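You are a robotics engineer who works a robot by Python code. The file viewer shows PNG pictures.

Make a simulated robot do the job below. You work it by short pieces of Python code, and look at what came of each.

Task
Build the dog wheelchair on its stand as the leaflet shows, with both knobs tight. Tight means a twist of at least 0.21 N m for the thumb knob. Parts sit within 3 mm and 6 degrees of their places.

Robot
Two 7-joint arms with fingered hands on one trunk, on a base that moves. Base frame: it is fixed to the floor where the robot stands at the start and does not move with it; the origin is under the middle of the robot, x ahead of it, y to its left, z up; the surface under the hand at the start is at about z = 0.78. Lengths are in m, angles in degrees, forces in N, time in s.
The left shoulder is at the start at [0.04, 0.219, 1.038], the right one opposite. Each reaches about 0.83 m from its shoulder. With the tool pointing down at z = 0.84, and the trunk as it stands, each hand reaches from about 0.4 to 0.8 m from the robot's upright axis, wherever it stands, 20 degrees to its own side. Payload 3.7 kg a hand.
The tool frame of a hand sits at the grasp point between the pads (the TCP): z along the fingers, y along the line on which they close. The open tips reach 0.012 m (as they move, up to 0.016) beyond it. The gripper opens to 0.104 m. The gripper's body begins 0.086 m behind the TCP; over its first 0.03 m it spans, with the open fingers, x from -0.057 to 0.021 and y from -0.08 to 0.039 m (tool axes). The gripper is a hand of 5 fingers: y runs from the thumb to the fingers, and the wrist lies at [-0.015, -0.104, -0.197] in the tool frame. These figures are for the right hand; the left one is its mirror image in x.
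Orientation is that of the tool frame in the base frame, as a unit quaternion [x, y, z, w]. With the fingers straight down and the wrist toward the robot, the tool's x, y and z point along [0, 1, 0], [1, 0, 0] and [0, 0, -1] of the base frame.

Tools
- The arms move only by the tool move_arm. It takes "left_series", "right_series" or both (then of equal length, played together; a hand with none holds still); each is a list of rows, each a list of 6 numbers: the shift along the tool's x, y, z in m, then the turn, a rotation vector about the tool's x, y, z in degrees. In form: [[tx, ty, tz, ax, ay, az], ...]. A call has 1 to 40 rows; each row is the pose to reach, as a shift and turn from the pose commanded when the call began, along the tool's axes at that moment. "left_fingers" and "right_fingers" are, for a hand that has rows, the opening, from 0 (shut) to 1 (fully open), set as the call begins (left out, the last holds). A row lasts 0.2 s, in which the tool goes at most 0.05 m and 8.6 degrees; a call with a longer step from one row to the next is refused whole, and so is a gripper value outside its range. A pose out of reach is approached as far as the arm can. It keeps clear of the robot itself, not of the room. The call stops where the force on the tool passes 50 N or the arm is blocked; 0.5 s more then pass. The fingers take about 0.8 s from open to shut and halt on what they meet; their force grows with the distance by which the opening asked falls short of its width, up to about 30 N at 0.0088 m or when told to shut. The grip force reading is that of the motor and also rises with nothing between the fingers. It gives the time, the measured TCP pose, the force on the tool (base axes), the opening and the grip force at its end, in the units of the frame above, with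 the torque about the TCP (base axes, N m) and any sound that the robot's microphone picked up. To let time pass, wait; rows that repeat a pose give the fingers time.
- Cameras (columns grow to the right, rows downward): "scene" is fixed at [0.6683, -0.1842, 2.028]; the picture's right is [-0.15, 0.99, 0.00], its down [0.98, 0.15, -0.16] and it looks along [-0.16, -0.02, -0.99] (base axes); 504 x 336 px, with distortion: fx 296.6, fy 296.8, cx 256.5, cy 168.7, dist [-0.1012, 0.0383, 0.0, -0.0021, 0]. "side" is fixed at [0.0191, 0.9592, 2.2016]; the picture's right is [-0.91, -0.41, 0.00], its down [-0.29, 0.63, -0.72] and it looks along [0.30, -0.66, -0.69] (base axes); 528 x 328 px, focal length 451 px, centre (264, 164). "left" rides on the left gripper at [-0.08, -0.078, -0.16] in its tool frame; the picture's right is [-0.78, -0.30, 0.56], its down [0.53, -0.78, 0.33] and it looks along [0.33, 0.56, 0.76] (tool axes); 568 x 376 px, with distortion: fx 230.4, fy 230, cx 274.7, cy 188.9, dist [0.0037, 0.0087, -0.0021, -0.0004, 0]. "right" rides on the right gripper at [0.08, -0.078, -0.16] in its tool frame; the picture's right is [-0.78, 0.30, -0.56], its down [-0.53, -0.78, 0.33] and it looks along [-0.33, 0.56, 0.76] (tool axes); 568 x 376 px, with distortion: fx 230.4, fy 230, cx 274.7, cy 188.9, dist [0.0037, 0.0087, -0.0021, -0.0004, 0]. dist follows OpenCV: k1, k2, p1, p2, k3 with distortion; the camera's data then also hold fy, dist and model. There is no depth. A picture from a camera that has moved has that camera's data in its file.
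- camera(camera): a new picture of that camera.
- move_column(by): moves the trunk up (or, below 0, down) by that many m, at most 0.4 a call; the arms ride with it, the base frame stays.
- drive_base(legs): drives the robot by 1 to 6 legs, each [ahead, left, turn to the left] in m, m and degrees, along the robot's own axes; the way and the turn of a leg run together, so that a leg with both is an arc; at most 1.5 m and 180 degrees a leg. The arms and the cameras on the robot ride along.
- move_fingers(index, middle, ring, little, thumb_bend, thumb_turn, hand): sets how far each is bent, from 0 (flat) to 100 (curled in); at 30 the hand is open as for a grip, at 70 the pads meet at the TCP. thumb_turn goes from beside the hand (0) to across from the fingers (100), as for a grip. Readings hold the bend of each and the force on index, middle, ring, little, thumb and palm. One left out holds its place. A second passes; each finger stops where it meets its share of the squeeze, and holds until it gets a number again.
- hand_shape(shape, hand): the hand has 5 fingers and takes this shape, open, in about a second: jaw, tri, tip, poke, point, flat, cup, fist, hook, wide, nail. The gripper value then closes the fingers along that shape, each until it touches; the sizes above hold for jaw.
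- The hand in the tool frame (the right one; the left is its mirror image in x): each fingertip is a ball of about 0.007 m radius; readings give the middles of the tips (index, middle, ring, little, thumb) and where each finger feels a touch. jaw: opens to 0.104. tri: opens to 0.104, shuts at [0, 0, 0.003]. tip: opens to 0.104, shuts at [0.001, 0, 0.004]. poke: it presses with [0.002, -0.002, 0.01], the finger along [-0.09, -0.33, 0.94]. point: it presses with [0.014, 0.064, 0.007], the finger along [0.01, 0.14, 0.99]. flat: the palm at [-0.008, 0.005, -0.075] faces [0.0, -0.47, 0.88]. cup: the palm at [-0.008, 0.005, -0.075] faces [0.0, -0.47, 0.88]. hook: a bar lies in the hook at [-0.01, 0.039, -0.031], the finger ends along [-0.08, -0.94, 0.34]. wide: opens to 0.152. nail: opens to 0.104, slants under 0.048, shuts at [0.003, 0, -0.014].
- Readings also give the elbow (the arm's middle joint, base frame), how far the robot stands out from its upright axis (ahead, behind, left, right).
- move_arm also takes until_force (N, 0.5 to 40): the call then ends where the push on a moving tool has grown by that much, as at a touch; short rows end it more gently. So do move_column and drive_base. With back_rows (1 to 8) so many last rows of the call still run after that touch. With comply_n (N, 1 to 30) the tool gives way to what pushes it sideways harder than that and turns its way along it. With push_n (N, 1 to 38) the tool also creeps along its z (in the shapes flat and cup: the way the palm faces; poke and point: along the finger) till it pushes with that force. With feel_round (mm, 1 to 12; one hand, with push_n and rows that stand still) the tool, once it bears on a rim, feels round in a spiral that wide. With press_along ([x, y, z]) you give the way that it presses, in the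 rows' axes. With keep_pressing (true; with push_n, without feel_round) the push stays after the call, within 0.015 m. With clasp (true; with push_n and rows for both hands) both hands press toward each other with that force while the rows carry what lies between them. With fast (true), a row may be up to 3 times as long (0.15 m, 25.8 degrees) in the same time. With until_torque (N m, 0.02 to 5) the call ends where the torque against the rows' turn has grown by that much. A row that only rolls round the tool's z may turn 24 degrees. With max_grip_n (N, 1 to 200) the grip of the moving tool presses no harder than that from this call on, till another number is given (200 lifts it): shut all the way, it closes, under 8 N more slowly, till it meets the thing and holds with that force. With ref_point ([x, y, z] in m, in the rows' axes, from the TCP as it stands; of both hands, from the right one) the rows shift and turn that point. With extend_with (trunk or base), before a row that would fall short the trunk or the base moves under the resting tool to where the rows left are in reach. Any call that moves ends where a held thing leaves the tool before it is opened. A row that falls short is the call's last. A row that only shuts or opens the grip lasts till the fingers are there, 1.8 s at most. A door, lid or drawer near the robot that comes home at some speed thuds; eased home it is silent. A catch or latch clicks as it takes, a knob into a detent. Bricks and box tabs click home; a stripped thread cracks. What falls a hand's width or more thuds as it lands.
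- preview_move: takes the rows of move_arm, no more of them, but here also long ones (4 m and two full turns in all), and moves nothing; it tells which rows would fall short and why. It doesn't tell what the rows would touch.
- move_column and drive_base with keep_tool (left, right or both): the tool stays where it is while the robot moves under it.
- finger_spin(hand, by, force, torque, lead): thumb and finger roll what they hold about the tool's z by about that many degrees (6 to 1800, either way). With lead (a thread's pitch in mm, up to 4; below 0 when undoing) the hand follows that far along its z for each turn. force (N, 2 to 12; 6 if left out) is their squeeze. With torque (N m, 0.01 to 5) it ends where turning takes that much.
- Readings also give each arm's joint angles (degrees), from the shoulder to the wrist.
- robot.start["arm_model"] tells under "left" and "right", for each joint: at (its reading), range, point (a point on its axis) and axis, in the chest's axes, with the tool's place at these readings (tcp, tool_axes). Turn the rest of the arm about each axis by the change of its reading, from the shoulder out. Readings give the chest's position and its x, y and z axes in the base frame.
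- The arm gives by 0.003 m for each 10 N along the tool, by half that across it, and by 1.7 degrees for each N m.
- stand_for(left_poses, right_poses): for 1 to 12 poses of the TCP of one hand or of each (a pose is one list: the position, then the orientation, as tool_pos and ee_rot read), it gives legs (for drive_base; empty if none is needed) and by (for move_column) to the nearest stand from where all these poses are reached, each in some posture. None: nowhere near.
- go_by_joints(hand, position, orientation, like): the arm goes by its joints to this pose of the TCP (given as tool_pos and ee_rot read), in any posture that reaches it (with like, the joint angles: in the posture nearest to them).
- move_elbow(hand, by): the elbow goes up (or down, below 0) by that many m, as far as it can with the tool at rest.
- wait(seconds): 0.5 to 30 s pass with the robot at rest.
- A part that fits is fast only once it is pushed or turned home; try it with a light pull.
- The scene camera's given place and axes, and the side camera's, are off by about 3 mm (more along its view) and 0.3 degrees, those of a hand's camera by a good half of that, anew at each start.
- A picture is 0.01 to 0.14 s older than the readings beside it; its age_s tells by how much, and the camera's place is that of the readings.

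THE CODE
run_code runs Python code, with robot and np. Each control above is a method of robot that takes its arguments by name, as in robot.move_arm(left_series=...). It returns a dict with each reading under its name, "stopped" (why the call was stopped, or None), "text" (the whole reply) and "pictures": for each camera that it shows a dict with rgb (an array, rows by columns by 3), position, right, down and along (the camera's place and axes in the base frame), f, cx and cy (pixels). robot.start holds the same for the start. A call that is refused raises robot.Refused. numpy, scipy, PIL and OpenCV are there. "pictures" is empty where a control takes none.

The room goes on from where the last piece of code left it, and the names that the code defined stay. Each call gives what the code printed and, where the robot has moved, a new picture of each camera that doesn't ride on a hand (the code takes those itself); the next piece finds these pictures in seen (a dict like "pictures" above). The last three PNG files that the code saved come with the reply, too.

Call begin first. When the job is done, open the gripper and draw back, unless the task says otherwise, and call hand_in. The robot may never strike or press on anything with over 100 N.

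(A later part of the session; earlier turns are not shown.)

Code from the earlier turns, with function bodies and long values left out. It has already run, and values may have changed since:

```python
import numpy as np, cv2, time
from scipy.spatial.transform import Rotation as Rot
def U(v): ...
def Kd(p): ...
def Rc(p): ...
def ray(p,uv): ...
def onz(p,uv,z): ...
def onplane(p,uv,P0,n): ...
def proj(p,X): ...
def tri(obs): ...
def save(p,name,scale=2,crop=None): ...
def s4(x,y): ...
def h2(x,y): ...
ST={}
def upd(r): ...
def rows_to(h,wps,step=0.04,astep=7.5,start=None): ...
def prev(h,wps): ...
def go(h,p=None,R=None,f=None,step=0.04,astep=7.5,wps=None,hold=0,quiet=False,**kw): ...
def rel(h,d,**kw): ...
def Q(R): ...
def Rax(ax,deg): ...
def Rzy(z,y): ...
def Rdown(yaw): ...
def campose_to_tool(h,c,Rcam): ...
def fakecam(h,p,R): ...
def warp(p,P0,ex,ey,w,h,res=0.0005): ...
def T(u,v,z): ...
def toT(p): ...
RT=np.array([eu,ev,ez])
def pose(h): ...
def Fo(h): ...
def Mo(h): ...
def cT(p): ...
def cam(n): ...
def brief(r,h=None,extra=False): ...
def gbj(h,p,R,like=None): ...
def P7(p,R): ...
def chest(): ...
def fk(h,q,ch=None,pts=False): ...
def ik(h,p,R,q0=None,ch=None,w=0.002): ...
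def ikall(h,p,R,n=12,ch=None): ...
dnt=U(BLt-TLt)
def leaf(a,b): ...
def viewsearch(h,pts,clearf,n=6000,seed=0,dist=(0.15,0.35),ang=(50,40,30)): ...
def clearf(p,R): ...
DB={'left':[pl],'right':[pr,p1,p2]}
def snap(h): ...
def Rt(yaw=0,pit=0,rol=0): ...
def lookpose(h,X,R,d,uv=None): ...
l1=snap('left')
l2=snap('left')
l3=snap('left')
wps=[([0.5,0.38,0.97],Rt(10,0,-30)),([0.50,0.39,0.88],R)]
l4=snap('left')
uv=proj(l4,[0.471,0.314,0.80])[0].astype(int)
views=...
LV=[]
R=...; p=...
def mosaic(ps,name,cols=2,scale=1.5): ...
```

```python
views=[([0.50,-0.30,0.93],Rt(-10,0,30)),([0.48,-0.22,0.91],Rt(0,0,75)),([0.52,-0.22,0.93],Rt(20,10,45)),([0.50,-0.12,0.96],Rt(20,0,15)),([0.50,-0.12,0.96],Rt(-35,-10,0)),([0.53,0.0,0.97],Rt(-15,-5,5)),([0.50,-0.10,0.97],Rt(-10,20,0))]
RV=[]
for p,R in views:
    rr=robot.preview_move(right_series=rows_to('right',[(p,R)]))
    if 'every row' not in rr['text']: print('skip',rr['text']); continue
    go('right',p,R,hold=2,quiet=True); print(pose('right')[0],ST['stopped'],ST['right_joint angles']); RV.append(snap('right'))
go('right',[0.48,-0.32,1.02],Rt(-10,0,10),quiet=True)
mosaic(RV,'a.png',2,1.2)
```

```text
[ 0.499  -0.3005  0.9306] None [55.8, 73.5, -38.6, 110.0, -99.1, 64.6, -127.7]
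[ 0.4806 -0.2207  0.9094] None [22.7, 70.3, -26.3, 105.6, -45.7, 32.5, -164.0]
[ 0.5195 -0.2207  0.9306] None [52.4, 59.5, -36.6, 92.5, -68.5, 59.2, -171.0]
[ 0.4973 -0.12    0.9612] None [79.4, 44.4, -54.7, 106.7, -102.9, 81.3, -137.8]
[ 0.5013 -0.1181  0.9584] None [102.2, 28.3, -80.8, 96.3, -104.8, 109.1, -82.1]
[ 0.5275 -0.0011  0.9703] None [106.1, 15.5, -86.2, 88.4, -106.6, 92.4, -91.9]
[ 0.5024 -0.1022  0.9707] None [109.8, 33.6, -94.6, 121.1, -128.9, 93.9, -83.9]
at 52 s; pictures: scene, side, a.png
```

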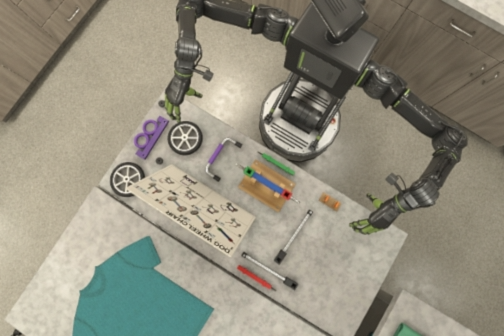

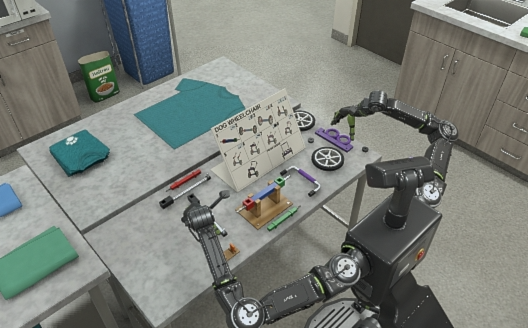

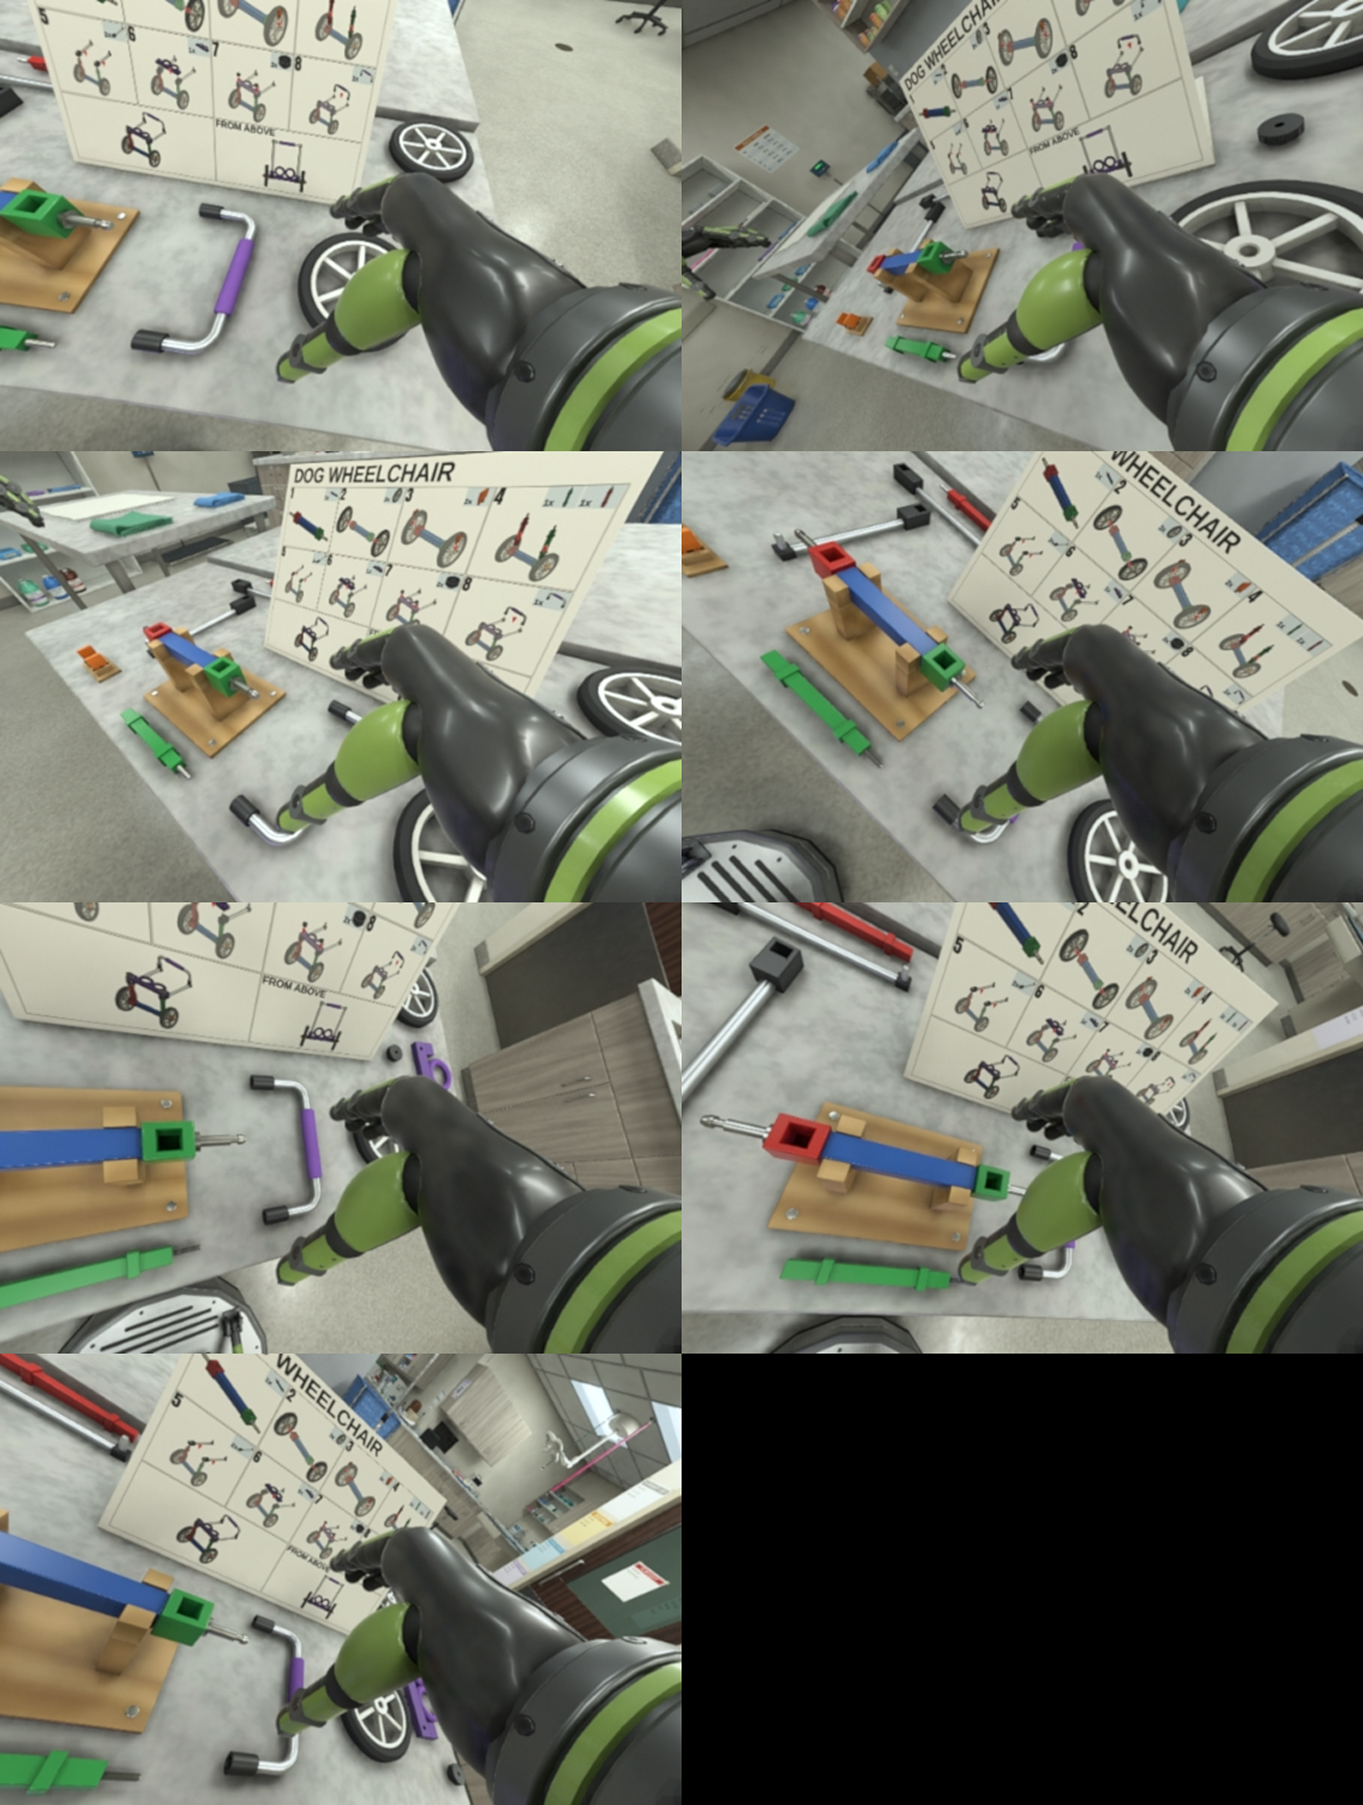

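```python
import pickle
def hmask(h):
    m=np.ones((376,568),np.uint8)
    poly=np.array([(268,178),(278,155),(335,138),(375,140),(425,190),(500,232),(568,228),(568,376),(395,376),(345,280),(235,326),(222,300),(275,243),(285,205)],float)
    if h=='left': poly[:,0]=2*274.7-poly[:,0]; poly[poly[:,0]<0,0]=-5
    cv2.fillPoly(m,[poly.astype(np.int32)],0); m[:4]=0;m[-4:]=0;m[:,:4]=0;m[:,-4:]=0
    return m
HM={h:hmask(h) for h in('left','right')}
VW=[(h,p) for h in DB for p in DB[h] if 'tool' in p]
print(len(VW))
def warpm(h,p,P0,ex,ey,w,hh,res):
    W,H=int(round(w/res)),int(round(hh/res))
    a,b=np.meshgrid(np.arange(W)*res,np.arange(H)*res)
    X=np.array(P0)+a[...,None]*np.array(ex)+b[...,None]*np.array(ey)
    c=(X-p['position'])@Rc(p)
    uv=proj(p,X.reshape(-1,3)).reshape(H,W,2).astype(np.float32)
    ok=(c[...,2]>0.03)&(np.abs(c[...,0]/c[...,2])<1.4)&(np.abs(c[...,1]/c[...,2])<0.9)
    g=cv2.cvtColor(p['rgb'],cv2.COLOR_RGB2GRAY).astype(np.float32)
    im=cv2.remap(g,uv[...,0],uv[...,1],cv2.INTER_CUBIC)
    m=cv2.remap(HM[h],uv[...,0],uv[...,1],cv2.INTER_NEAREST)*ok
    J=np.stack([np.gradient(uv,axis=1),np.gradient(uv,axis=0)],-1)
    sv=np.linalg.svd(np.nan_to_num(J[::8,::8]),compute_uv=False)[...,1]/res
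    sv=cv2.resize(sv.astype(np.float32),(W,H))
    return im,m.astype(np.uint8),sv
def tracks_on(P0,ex,ey,w,hh,res,half,search,grid,minres,thr,VW,okf=None):
    Wp=[warpm(h,p,P0,ex,ey,w,hh,res) for h,p in VW]
    F=[cv2.GaussianBlur(im,(0,0),1.2)-cv2.GaussianBlur(im,(0,0),8) for im,_,_ in Wp]
    H,W=F[0].shape;T=[];m=half+search
    for y in range(m,H-m,grid):
        for x in range(m,W-m,grid):
            X0=np.array(P0)+x*res*np.array(ex)+y*res*np.array(ey)
            if okf and not okf(X0): continue
            vs=[i for i in range(len(VW)) if Wp[i][1][y-m:y+m+1,x-m:x+m+1].all() and Wp[i][2][y,x]>minres]
            if len(vs)<3: continue
            ref=max(vs,key=lambda i:Wp[i][2][y,x])
            t=F[ref][y-half:y+half+1,x-half:x+half+1]
            gx,gy=np.gradient(t);ev_=np.linalg.eigvalsh([[(gx*gx).mean(),(gx*gy).mean()],[(gx*gy).mean(),(gy*gy).mean()]])
            if ev_[0]<0.25*ev_[1] or ev_[0]<0.05: continue
            obs=[(ref,proj(VW[ref][1],X0)[0])]
            for i in vs:
                if i==ref: continue
                c=cv2.matchTemplate(F[i][y-m:y+m+1,x-m:x+m+1],t,cv2.TM_CCOEFF_NORMED)
                j,k=np.unravel_index(c.argmax(),c.shape)
                if c[j,k]<thr or j in(0,2*search) or k in(0,2*search): continue
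                g=np.array([c[j,k+1]-c[j,k-1],c[j+1,k]-c[j-1,k]])/2
                Hs=np.array([[c[j,k+1]+c[j,k-1]-2*c[j,k],(c[j+1,k+1]+c[j-1,k-1]-c[j+1,k-1]-c[j-1,k+1])/4],[0,c[j+1,k]+c[j-1,k]-2*c[j,k]]]);Hs[1,0]=Hs[0,1]
                d=-np.linalg.solve(Hs,g)
                if np.abs(d).max()>1: continue
                X=X0+(k-search+d[0])*res*np.array(ex)+(j-search+d[1])*res*np.array(ey)
                obs.append((i,proj(VW[i][1],X)[0]))
            if len(obs)>=3: T.append((X0,obs))
    return T
t0=time.time()
T1=tracks_on(leaf(-0.02,-0.02),[0,-1,0],dnt,0.47,0.34,0.001,13,10,18,300,0.8,VW,lambda X:True)
T2=tracks_on([0.92,0.55,0.78],[0,-1,0],[-1,0,0],1.12,0.52,0.001,15,8,20,350,0.8,VW)
print(len(T1),len(T2),sum(len(t[1]) for t in T1),sum(len(t[1]) for t in T2),time.time()-t0)
```

```text
22
228 276 1520 1233 22.08280110359192
at 52 s; pictures: none, as the robot has not moved
```

```python
from scipy.sparse import lil_matrix
def norm_uv(p,uv):
    K,d=Kd(p); return cv2.undistortPointsIter(np.array([[uv]],float),K,d,None,None,(3,50,1e-9))[0,0]
def BA(TR,VW,sp=0.0004,sr=0.05):
    vi=np.array([i for t in TR for i,_ in t[1]]);ti=np.array([k for k,t in enumerate(TR) for _ in t[1]])
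    xy=np.array([norm_uv(VW[i][1],uv) for t in TR for i,uv in t[1]])
    C0=np.array([p['position'] for h,p in VW]);R0=np.array([Rc(p) for h,p in VW]);hi=np.array([0 if h=='left' else 1 for h,p in VW])
    nv=len(VW);nt=len(TR)
    def cams(x):
        he=x[:12].reshape(2,6);pv=x[12:12+6*nv].reshape(nv,6)
        C=C0+np.einsum('nij,nj->ni',R0,he[hi,:3])*1e-3+pv[:,:3]*1e-3
        R=R0@Rot.from_rotvec(np.radians(he[hi,3:]+pv[:,3:])).as_matrix()
        return C,R,pv
    def f(x):
        C,R,pv=cams(x);X=x[12+6*nv:].reshape(nt,3)*1e-3
        c=np.einsum('nji,nj->ni',R[vi],X[ti]-C[vi]);e=(c[:,:2]/c[:,2:]-xy)*230/0.2
        n=np.linalg.norm(e,axis=1,keepdims=True)+1e-9
        e=e*np.sqrt(4*np.log1p(n**2/4))/n
        return np.r_[e.ravel(),(pv/np.array([sp*1e3]*3+[sr]*3)).ravel()]
    x0=np.r_[np.zeros(12+6*nv),np.array([t[0] for t in TR]).ravel()*1e3]
    Sp=lil_matrix((2*len(vi)+6*nv,len(x0)),dtype=int)
    for k in range(len(vi)):
        for a in(2*k,2*k+1):
            Sp[a,6*hi[vi[k]]:6*hi[vi[k]]+6]=1;Sp[a,12+6*vi[k]:18+6*vi[k]]=1;Sp[a,12+6*nv+3*ti[k]:15+6*nv+3*ti[k]]=1
    for k in range(6*nv): Sp[2*len(vi)+k,12+k]=1
    from scipy.optimize._numdiff import approx_derivative,group_columns
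    import scipy.sparse as sps, scipy.sparse.linalg as spl
    grp=group_columns(Sp);x=x0;lam=1e-3;r=f(x)
    for it in range(40):
        J=approx_derivative(f,x,method='2-point',abs_step=1e-4,sparsity=(Sp,grp),f0=r)
        A=(J.T@J).tocsc();g=J.T@r
        for _ in range(8):
            dx=-spl.spsolve(A+lam*sps.diags(A.diagonal())*1e-2+1e-6*sps.eye(len(x)),g);rn=f(x+dx)
            if rn@rn<r@r: break
            lam*=10
        imp=r@r-rn@rn
        if imp<=0: break
        x=x+dx;r=rn;lam=max(lam/10,1e-7)
        if imp<0.01: break
    e=np.linalg.norm(r[:2*len(vi)].reshape(-1,2),axis=1)*0.2
    print('it',it,'median px',np.median(e),'p90',np.percentile(e,90))
    return x[:12].reshape(2,6),x[12:12+6*nv].reshape(nv,6),x[12+6*nv:].reshape(nt,3)*1e-3
he,pvw,XX=BA(T1+T2,VW)
print(he);print(np.round(pvw,2))
Xt=XX[len(T1):];print(np.percentile(Xt[:,2],[10,25,50,75,90]))
ok=np.abs(Xt[:,2]-np.median(Xt[:,2]))<0.003
print(np.linalg.lstsq(np.c_[Xt[ok,0]-0.6,Xt[ok,1],np.ones(ok.sum())],Xt[ok,2],rcond=None)[0])
```

```text
it 33 median px 0.07015993009436076 p90 0.23535193134613897
[[-0.5229  0.6389  1.0648  0.1553  0.0727  0.0443]
 [ 0.8798  0.5422 -0.1664 -0.1412  0.1253  0.0517]]
[[-0.21  0.51  0.55  0.03 -0.06 -0.02]
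 [-0.19  0.01  0.39 -0.03  0.01 -0.05]
 [-0.39 -0.01 -0.68 -0.04  0.01 -0.02]
 [ 0.35 -0.16 -0.55  0.01 -0.02 -0.03]
 [ 0.21  0.74  0.23  0.04 -0.05  0.  ]
 [ 0.22  0.18  0.57  0.08  0.04  0.07]
 [ 0.04 -0.84 -1.18 -0.06  0.03 -0.02]
 [-0.32  0.07 -0.37  0.04  0.04  0.04]
 [ 0.54  0.05  0.26  0.01 -0.    0.02]
 [-0.89 -0.58 -0.07 -0.09  0.02  0.01]
 [-0.12  0.92 -0.27  0.01 -0.05 -0.05]
 [ 0.54 -0.41 -1.38 -0.06  0.02 -0.01]
 [ 0.32 -0.34 -0.41  0.04 -0.    0.07]
 [-1.02 -0.31  0.04 -0.06 -0.01 -0.03]
 [ 0.02  0.19  0.46  0.02 -0.02 -0.03]
 [-0.2  -0.24  0.18  0.05 -0.04 -0.01]
 [ 0.22  0.4   0.04 -0.02  0.03 -0.06]
 [-0.62 -0.48  1.    0.02  0.02  0.02]
 [ 0.83  0.26  0.58  0.01 -0.01 -0.01]
 [-0.31  0.29 -0.23 -0.08  0.02 -0.02]
 [ 0.59 -0.01 -0.03  0.03 -0.05  0.03]
 [ 0.43 -0.18  0.87  0.05  0.1   0.1 ]]
[0.7791 0.7795 0.7799 0.7806 0.7854]
[0.0012 0.0013 0.7797]
at 52 s; pictures: none, as the robot has not moved
```

```python
HE={'left':he[0],'right':he[1]}
def corr(h,p,pv=None):
    if p.get('corr'): return p
    R0=Rc(p);pv=np.zeros(6) if pv is None else pv
    p['position']=p['position']+R0@HE[h][:3]*1e-3+pv[:3]*1e-3
    R=R0@Rot.from_rotvec(np.radians(HE[h][3:]+pv[3:])).as_matrix()
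    p['right'],p['down'],p['along']=R.T;p['corr']=True;p['hand']=h;p['pv']=pv
    return p
for (h,p),v in zip(VW,pvw): corr(h,p,v)
def snap(h):
    p=corr(h,cam(h)); DB[h].append(p); return p
def gridview(p,C,ex,ey,w,h,px=380,tick=0.01,label=None,over=None):
    """rectified view centred on C, ex to the right, ey down"""
    res=w/px;ex=np.array(ex,float);ey=np.array(ey,float);C=np.array(C,float)
    P0=C-ex*w/2-ey*h/2
    im=warp(p,P0,ex,ey,w,h,res).copy();H,W=im.shape[:2]
    ov=im.copy()
    if tick:
        for k in range(-int(w/2/tick),int(w/2/tick)+1):
            x=int(round(W/2+k*tick/res));cv2.line(ov,(x,0),(x,H),(255,255,0) if k==0 else (0,255,255),1)
        for k in range(-int(h/2/tick),int(h/2/tick)+1):
            y=int(round(H/2+k*tick/res));cv2.line(ov,(0,y),(W,y),(255,255,0) if k==0 else (0,255,255),1)
        im=cv2.addWeighted(im,0.65,ov,0.35,0)
    if over is not None:
        n=np.cross(ex,ey)
        for L in over:
            L=np.array(L,float);o=p['position'];d=L-o;Xp=o+d*(((C-o)@n)/(d@n))[:,None]
            q=np.stack([(Xp-P0)@ex,(Xp-P0)@ey],1)/res
            cv2.polylines(im,[np.round(q*16).astype(np.int32)],False,(255,0,255),1,cv2.LINE_AA,4)
    if label is not None: cv2.putText(im,str(label),(3,14),0,0.5,(255,255,255),1)
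    return im
def visible(p,X):
    c=(np.array(X)-p['position'])@Rc(p)
    if c[2]<0.03 or abs(c[0]/c[2])>1.4 or abs(c[1]/c[2])>1: return False
    u,v=proj(p,X)[0]
    return 8<u<560 and 8<v<368 and HM[p['hand']][int(v),int(u)]>0
def bestviews(X,n=6,nrm=None,pool=None):
    pool=[p for h,p in VW] if pool is None else pool
    L=[]
    for i,p in enumerate(pool):
        if visible(p,X):
            d=p['position']-X;s=1/np.linalg.norm(d)
            if nrm is not None: s*=abs(U(d)@np.array(nrm))
            L.append((s,i))
    L.sort(reverse=True);return [i for _,i in L[:n]]
def topviews(C,w,h,name,n=6,cols=3,px=420,tick=0.01,over=None,ids=None):
    ids=bestviews(np.array(C),n,[0,0,1]) if ids is None else ids
    mosaic([gridview(VW[i][1],C,[0,-1,0],[-1,0,0],w,h,px,tick,i,over) for i in ids],name,cols,1)
topviews([0.547,0.141,0.888],0.05,0.05,'a.png',tick=0.005)
topviews([0.547,-0.030,0.888],0.05,0.05,'b.png',tick=0.005)
```

```text
at 52 s; pictures: a.png, b.png
```

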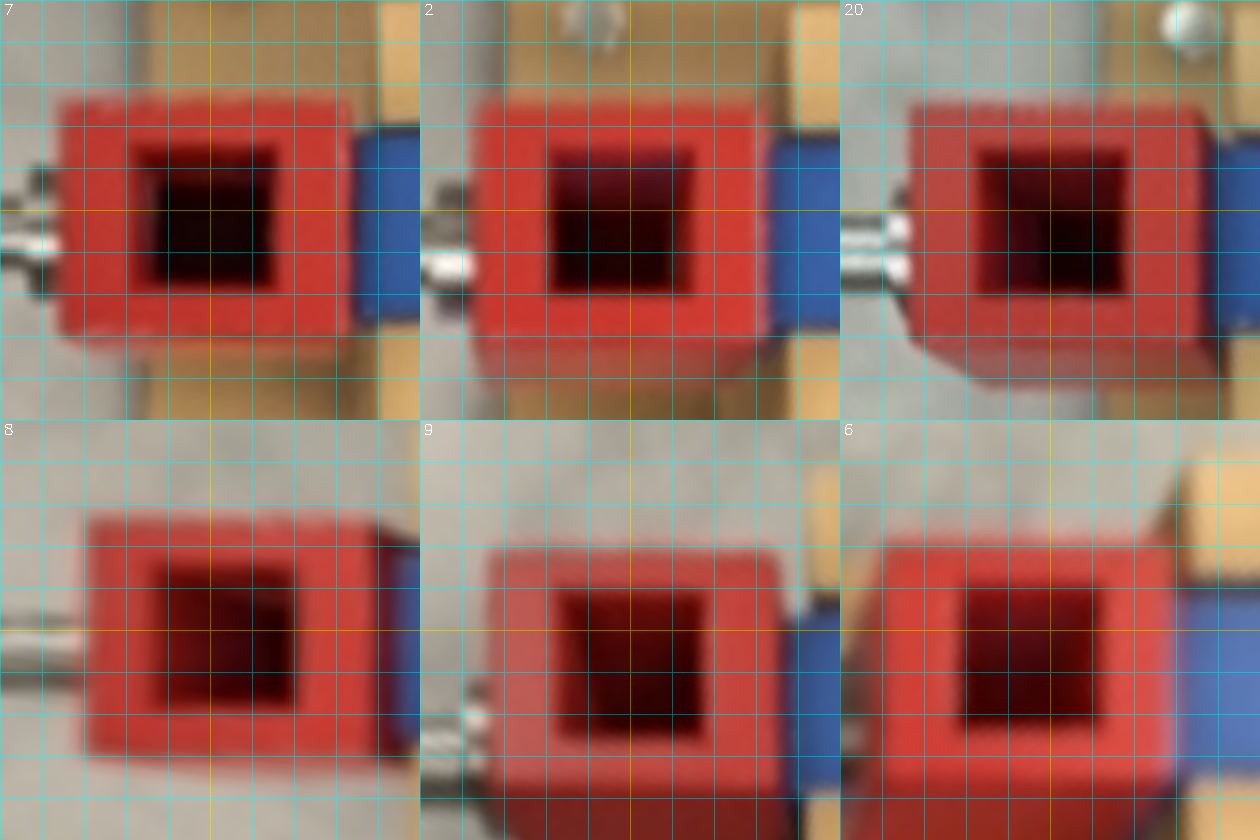

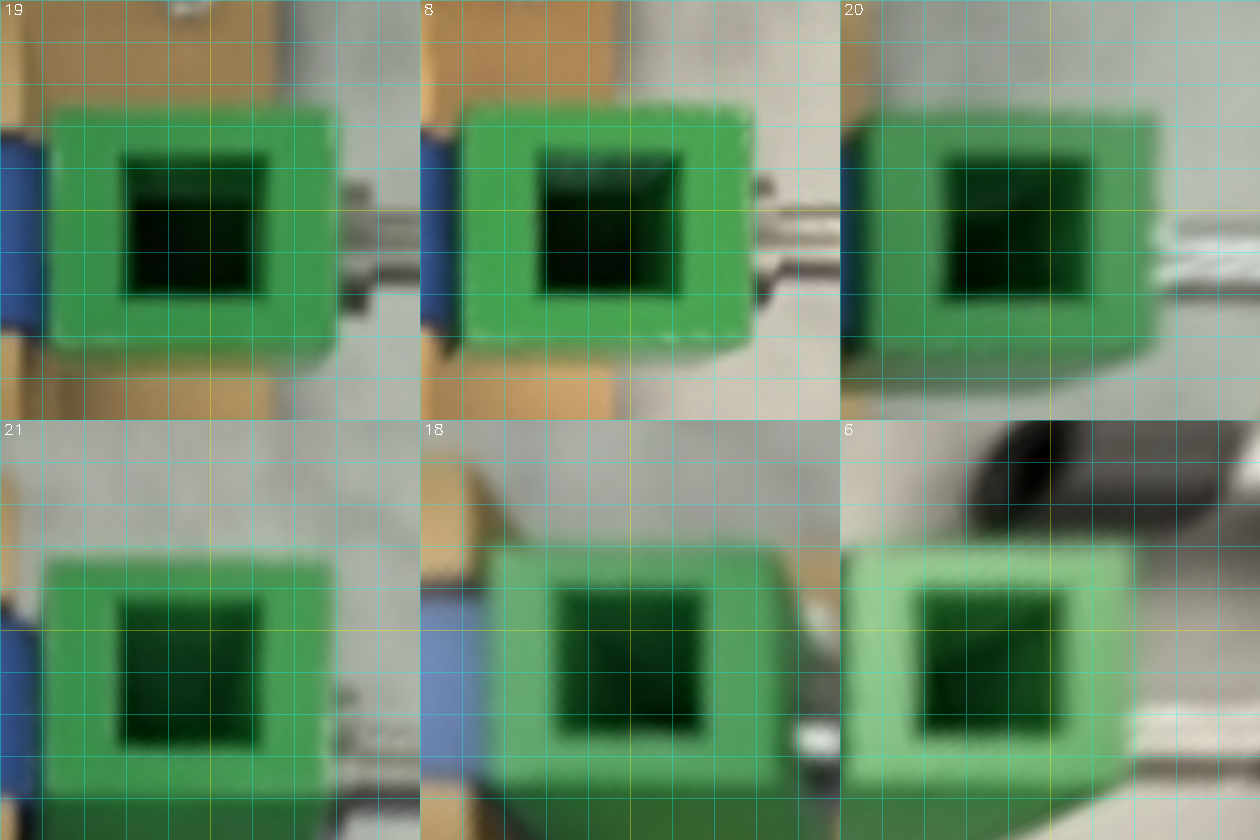

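```python
def trimos(ids,C,w,h,pts,px=420,cols=3,ex=(0,-1,0),ey=(-1,0,0),pool=None):
    res=w/px;H=int(round(h/res));obs=[]
    for x,y in pts:
        k=int(y//H)*cols+int(x//px);p=VW[ids[k]][1] if pool is None else pool[ids[k]]
        X=np.array(C)+np.array(ex)*((x%px)*res-w/2)+np.array(ey)*((y%H)*res-h/2)
        obs.append((p,proj(p,X)[0]))
    X,e=tri(obs);return X,np.round(e*1e3,2)
print(trimos([7,2,20,8,9,6],[0.547,0.141,0.888],.05,.05,[(206,217),(621,222),(1052,222),(225,637),(632,664),(1030,655)]))
print(trimos([19,8,20,21,18,6],[0.547,-0.030,0.888],.05,.05,[(194,225),(610,223),(1017,227),(190,673),(630,661),(992,662)]))
topviews([0.5465,0.18,0.868],0.07,0.04,'a.png',tick=0.005,n=8,cols=2,px=600)
topviews([0.5465,-0.07,0.868],0.07,0.04,'b.png',tick=0.005,n=8,cols=2,px=600)
```

```text
(array([0.5468, 0.1418, 0.8829]), array([0.11, 0.08, 0.15, 0.05, 0.07, 0.08]))
(array([ 0.5461, -0.0283,  0.8826]), array([0.13, 0.13, 0.15, 0.25, 0.11, 0.06]))
at 52 s; pictures: a.png, b.png
```

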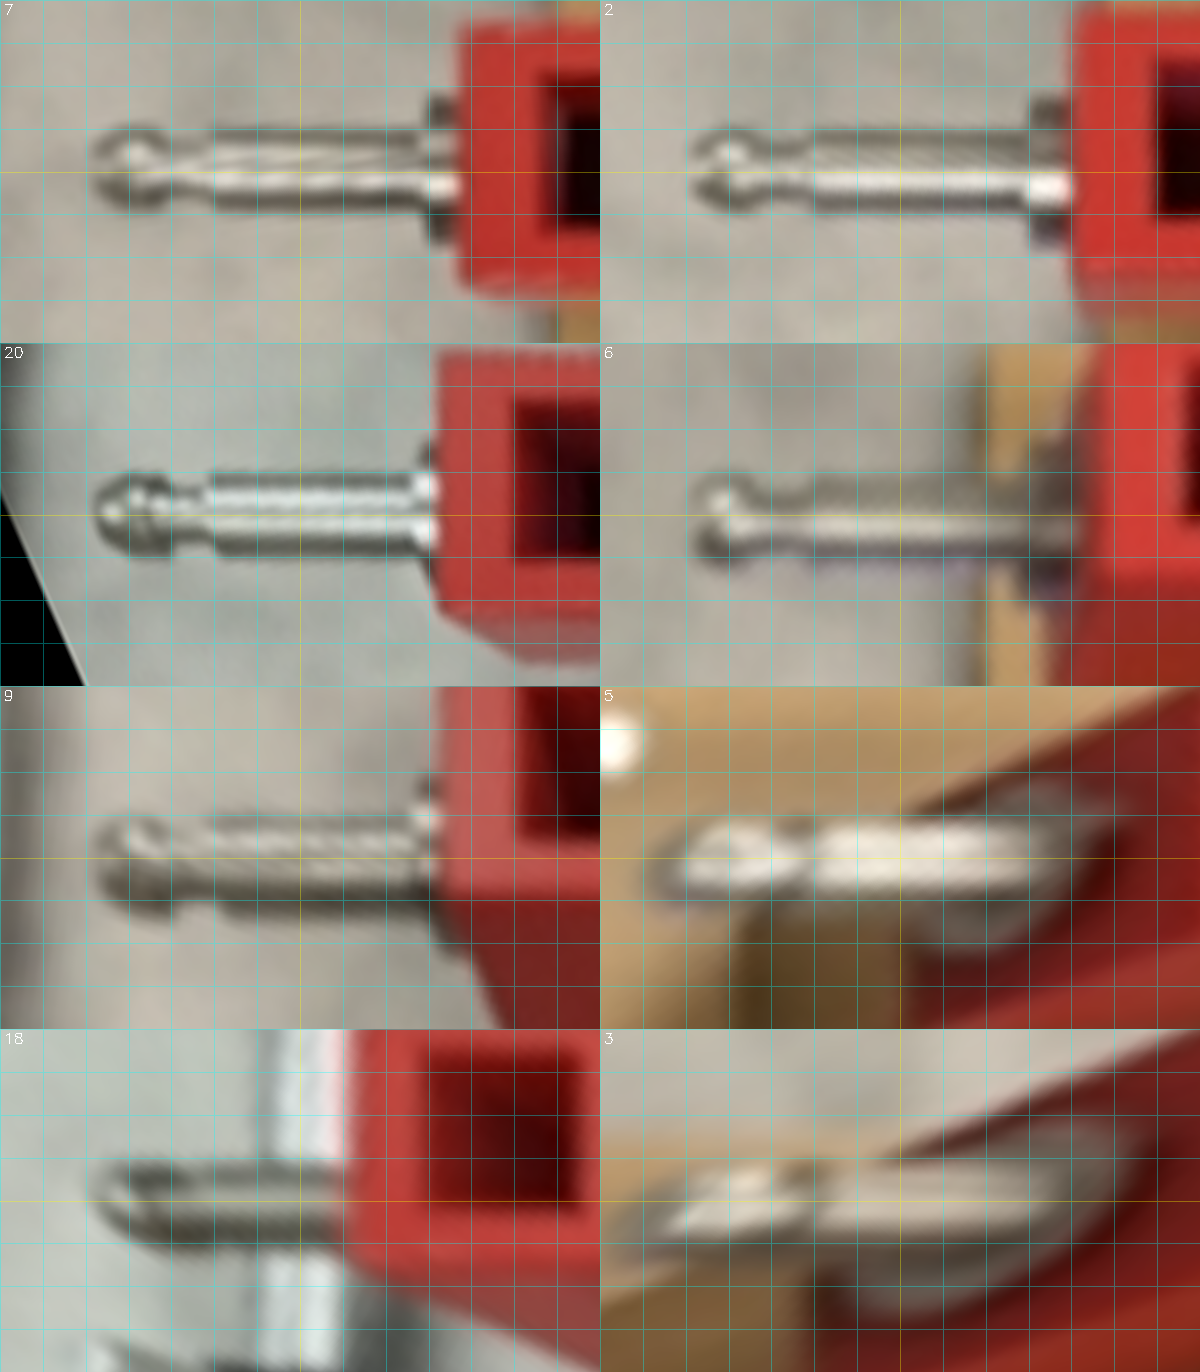

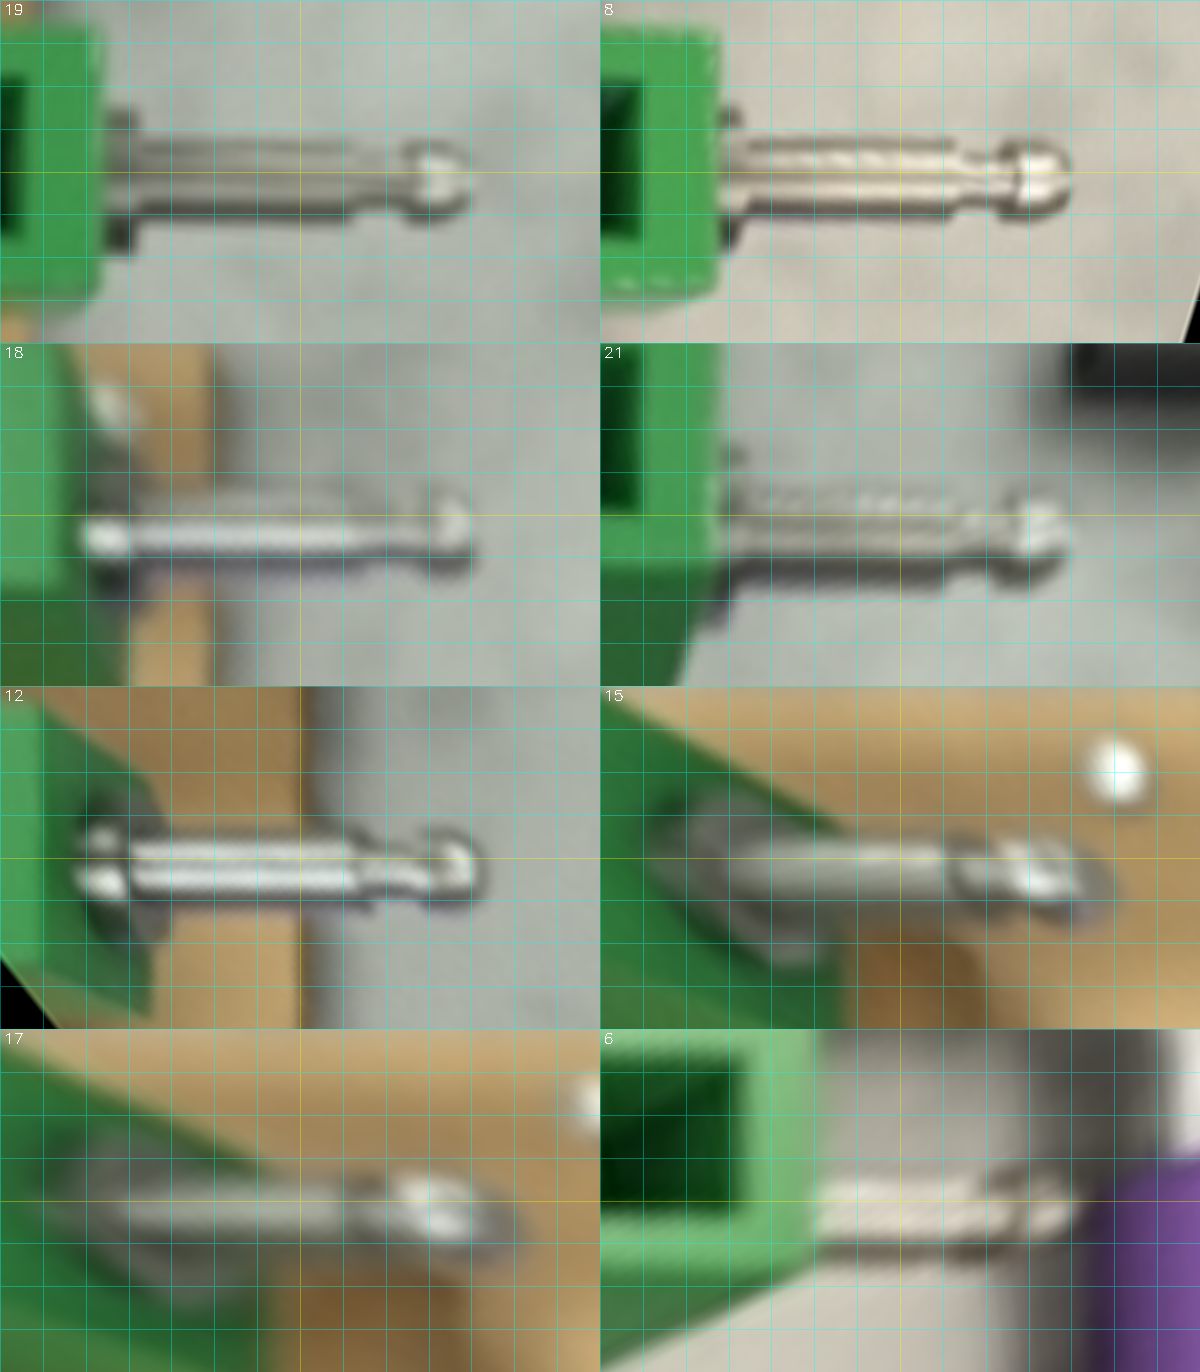

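```python
print(trimos([7,2,20,6,9,5,18,3],[0.5465,0.18,0.868],.07,.04,[(135,170),(736,170),(140,515),(735,524),(142,872),(735,868),(155,1207),(728,1207)],600,2))
print(trimos([19,8,18,21,12,15,17,6],[0.5465,-0.07,0.868],.07,.04,[(430,184),(1028,180),(436,532),(1025,540),(442,871),(1035,882),(435,1220)],600,2))
topviews([0.556,-0.362,0.80],0.17,0.17,'a.png',tick=0.01,n=4,cols=2,px=600)
topviews([0.837,-0.473,0.80],0.17,0.17,'b.png',tick=0.01,n=4,cols=2,px=600)
save(VW[16][1],'c.png',4,(330,40,568,280))
```

```text
(array([0.5463, 0.199 , 0.867 ]), array([0.7 , 0.64, 0.37, 0.4 , 0.65, 0.86, 0.6 , 0.3 ]))
(array([ 0.5449, -0.0854,  0.8669]), array([0.3 , 0.74, 0.4 , 0.58, 0.92, 0.91, 0.62]))
at 52 s; pictures: a.png, b.png, c.png
```

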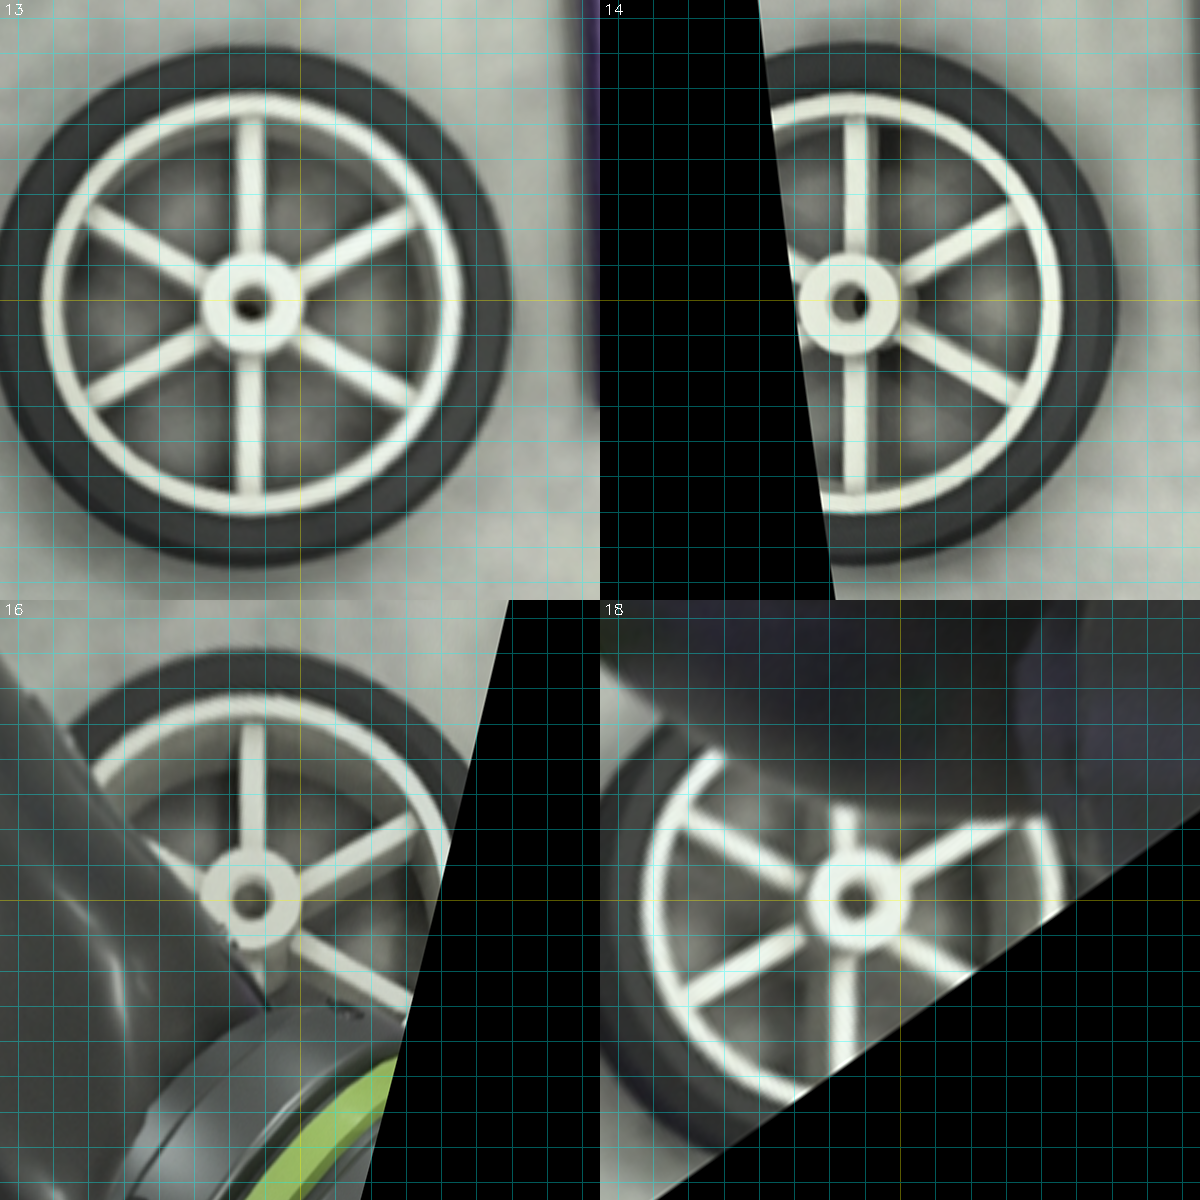

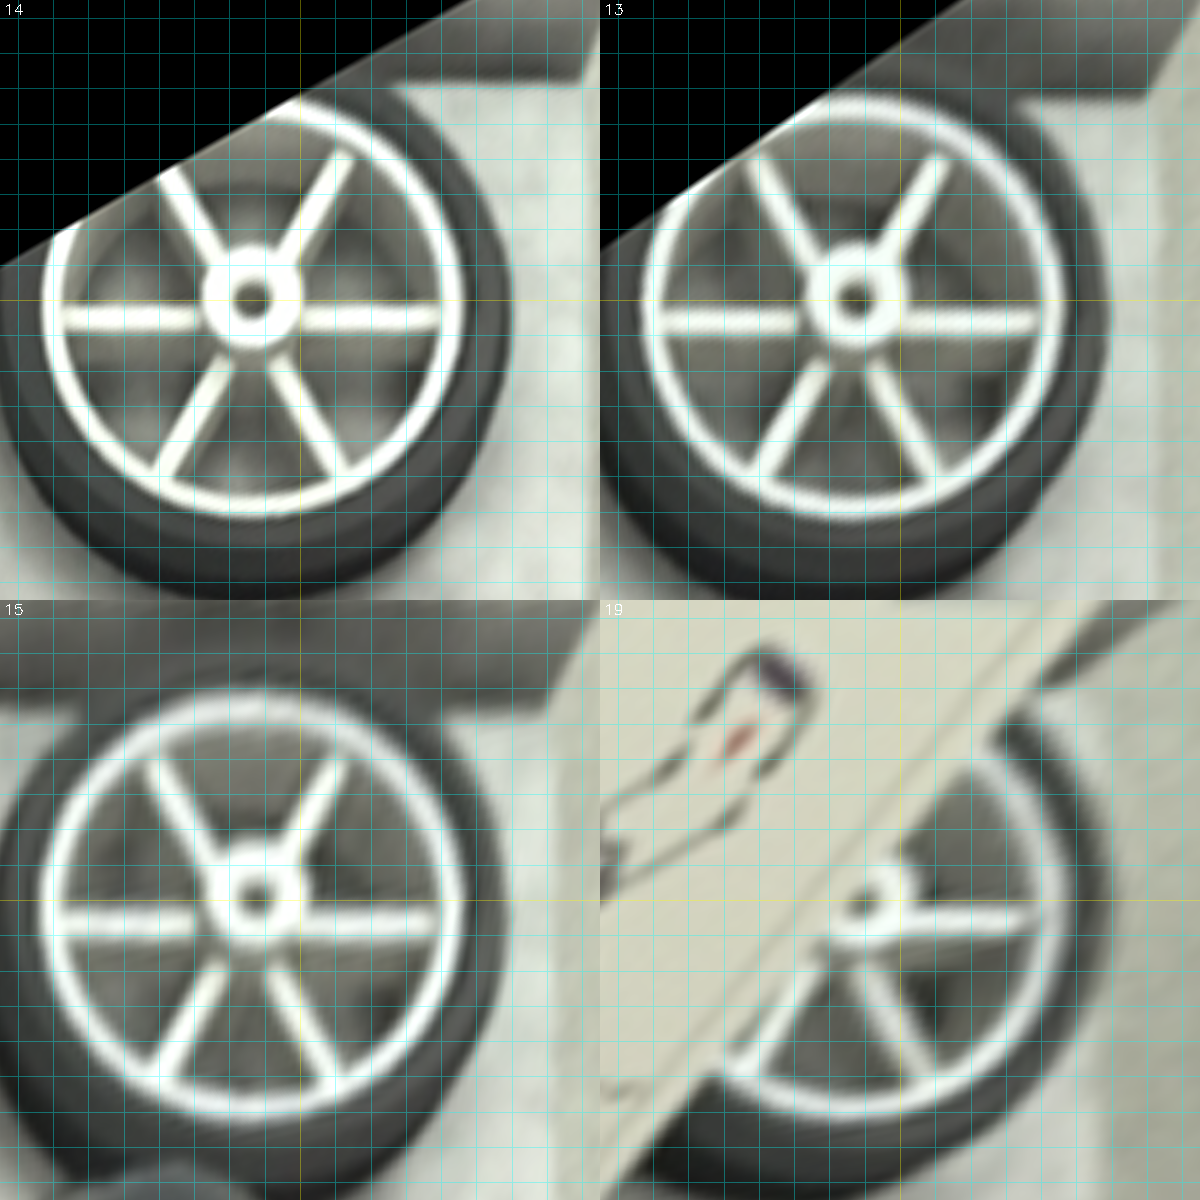

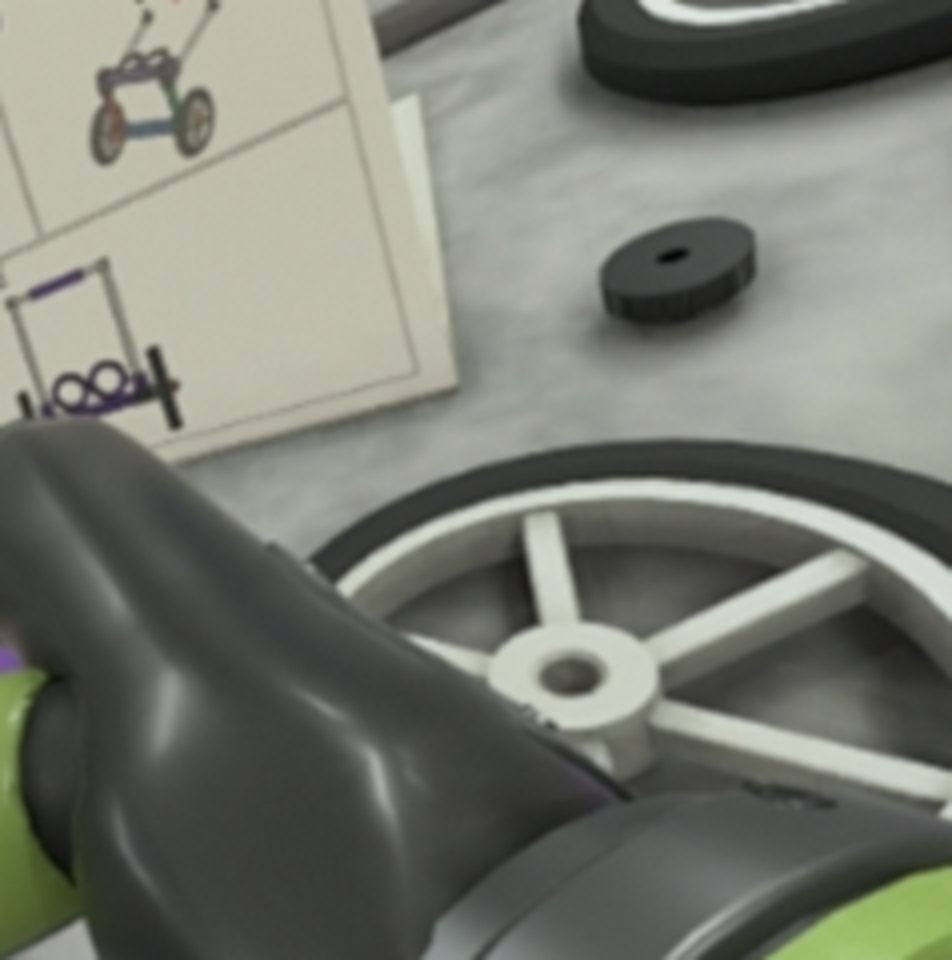

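```python
def fing(h,f,n=2,**kw):
    return upd(robot.move_arm(**{h+'_series':[[0]*6]*n,h+'_fingers':f},**kw))
def shape(h,s): return upd(robot.hand_shape(shape=s,hand=h))
TIPS={};ims=[]
for s,fs in (('wide',[1,.9,.7]),('tri',[1,.5,.3,.15,0]),('tip',[1,.5,.3,.15,0]),('nail',[.45,.3,.15,0]),('jaw',[1,.85,.7,.5,.3,.15,0])):
    shape('right',s)
    for f in fs:
        r=fing('right',f,4); TIPS[s,f]=np.array(r['right_fingertips'])
        print(s,f,r['right_finger_gap'],np.round(TIPS[s,f]*1e3).astype(int).tolist(),r['right_bend'])
        if (s,f) in(('wide',1),('tri',.3),('tip',.3),('nail',.3),('jaw',.3),('jaw',0)): ims.append(cam('right')['rgb'][100:376,130:430])
fing('right',1,3)
mosaic(ims,'a.png',3,1.5)
```

```text
wide 1 0.1515 [[6, 83, -15], [-11, 82, -13], [-27, 83, -17], [-45, 76, -36], [1, -83, -15]] [14.0, 16.0, 13.0, 1.0, 0.0, 100.0]
wide 0.9 0.1365 [[5, 75, -8], [-11, 75, -7], [-28, 77, -10], [-44, 71, -31], [0, -76, -8]] [20.0, 21.0, 19.0, 9.0, 0.0, 100.0]
wide 0.7 0.1086 [[6, 60, 2], [-11, 60, 3], [-28, 62, -1], [-42, 55, -18], [0, -60, 1]] [30.0, 30.0, 29.0, 32.0, 38.0, 97.0]
tri 1 0.1035 [[9, 58, 4], [-9, 59, 5], [-24, -7, -55], [-36, -8, -61], [0, -58, 2]] [30.0, 30.0, 95.0, 96.0, 30.0, 97.0]
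tri 0.5 0.0514 [[9, 33, 4], [-8, 33, 5], [-24, -7, -55], [-37, -9, -61], [0, -34, 3]] [50.0, 50.0, 95.0, 96.0, 51.0, 100.0]
tri 0.3 0.0299 [[8, 23, 4], [-8, 23, 3], [-24, -7, -55], [-36, -8, -62], [0, -23, 3]] [58.0, 58.0, 95.0, 96.0, 58.0, 100.0]
tri 0.15 0.0171 [[9, 15, 4], [-8, 15, 4], [-24, -7, -55], [-36, -8, -62], [0, -16, 2]] [64.0, 64.0, 95.0, 96.0, 63.0, 100.0]
tri 0 0.0 [[10, 2, 3], [-9, 1, 2], [-25, -7, -61], [-36, -7, -66], [1, 0, 1]] [71.0, 72.0, 99.0, 100.0, 75.0, 100.0]
tip 1 0.0939 [[0, 55, 3], [-9, -4, -48], [-25, -7, -55], [-37, -9, -62], [-1, -59, 1]] [32.0, 93.0, 95.0, 96.0, 34.0, 97.0]
tip 0.5 0.051 [[0, 33, 5], [-9, -4, -48], [-25, -7, -55], [-36, -8, -61], [0, -34, 3]] [50.0, 93.0, 95.0, 96.0, 51.0, 100.0]
tip 0.3 0.031 [[1, 21, 5], [-9, -4, -48], [-25, -7, -55], [-37, -8, -61], [0, -24, 3]] [58.0, 93.0, 95.0, 96.0, 59.0, 100.0]
tip 0.15 0.0137 [[1, 15, 4], [-9, -4, -48], [-25, -7, -55], [-36, -9, -62], [0, -16, 2]] [63.0, 93.0, 95.0, 96.0, 65.0, 100.0]
tip 0 0.0 [[2, 2, 4], [-9, -2, -55], [-26, -7, -62], [-36, -7, -68], [-3, -5, 3]] [70.0, 98.0, 99.0, 100.0, 70.0, 100.0]
nail 0.45 0.0463 [[1, 30, -13], [-9, -4, -47], [-24, -8, -55], [-36, -8, -62], [1, -31, -16]] [61.0, 93.0, 95.0, 96.0, 39.0, 100.0]
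nail 0.3 0.0314 [[2, 23, -15], [-9, -4, -47], [-24, -6, -55], [-37, -7, -61], [2, -23, -15]] [70.0, 93.0, 95.0, 96.0, 50.0, 100.0]
nail 0.15 0.0155 [[4, 15, -13], [-9, -4, -47], [-24, -6, -55], [-36, -8, -61], [2, -16, -15]] [73.0, 93.0, 95.0, 96.0, 50.0, 100.0]
nail 0 0.0001 [[4, 3, -14], [-7, -4, -49], [-25, -8, -58], [-36, -9, -66], [1, -7, -15]] [77.0, 95.0, 97.0, 99.0, 51.0, 100.0]
jaw 1 0.1031 [[6, 58, 2], [-10, 59, 4], [-28, 60, 0], [-43, 57, -19], [0, -60, 2]] [30.0, 30.0, 30.0, 31.0, 28.0, 98.0]
jaw 0.85 0.0883 [[7, 52, 4], [-12, 51, 4], [-28, 51, 0], [-42, 52, -17], [-1, -52, 4]] [36.0, 36.0, 36.0, 36.0, 36.0, 98.0]
jaw 0.7 0.0759 [[6, 44, 4], [-11, 44, 4], [-28, 44, 0], [-43, 46, -14], [0, -44, 3]] [42.0, 42.0, 42.0, 42.0, 40.0, 99.0]
jaw 0.5 0.0518 [[6, 33, 4], [-11, 33, 4], [-27, 34, 0], [-42, 37, -12], [0, -34, 2]] [50.0, 50.0, 50.0, 50.0, 50.0, 100.0]
jaw 0.3 0.0318 [[6, 23, 3], [-11, 22, 3], [-27, 23, 0], [-42, 26, -12], [1, -23, 4]] [58.0, 59.0, 58.0, 58.0, 57.0, 100.0]
jaw 0.15 0.0162 [[6, 15, 4], [-12, 16, 3], [-27, 17, 0], [-43, 18, -12], [0, -16, 2]] [64.0, 64.0, 64.0, 64.0, 64.0, 100.0]
jaw 0 0.0 [[7, 5, 4], [-11, 4, 4], [-26, 3, -1], [-43, 6, -12], [0, 2, 1]] [70.0, 71.0, 71.0, 71.0, 71.0, 100.0]
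at 102 s; pictures: scene, side, a.png
```

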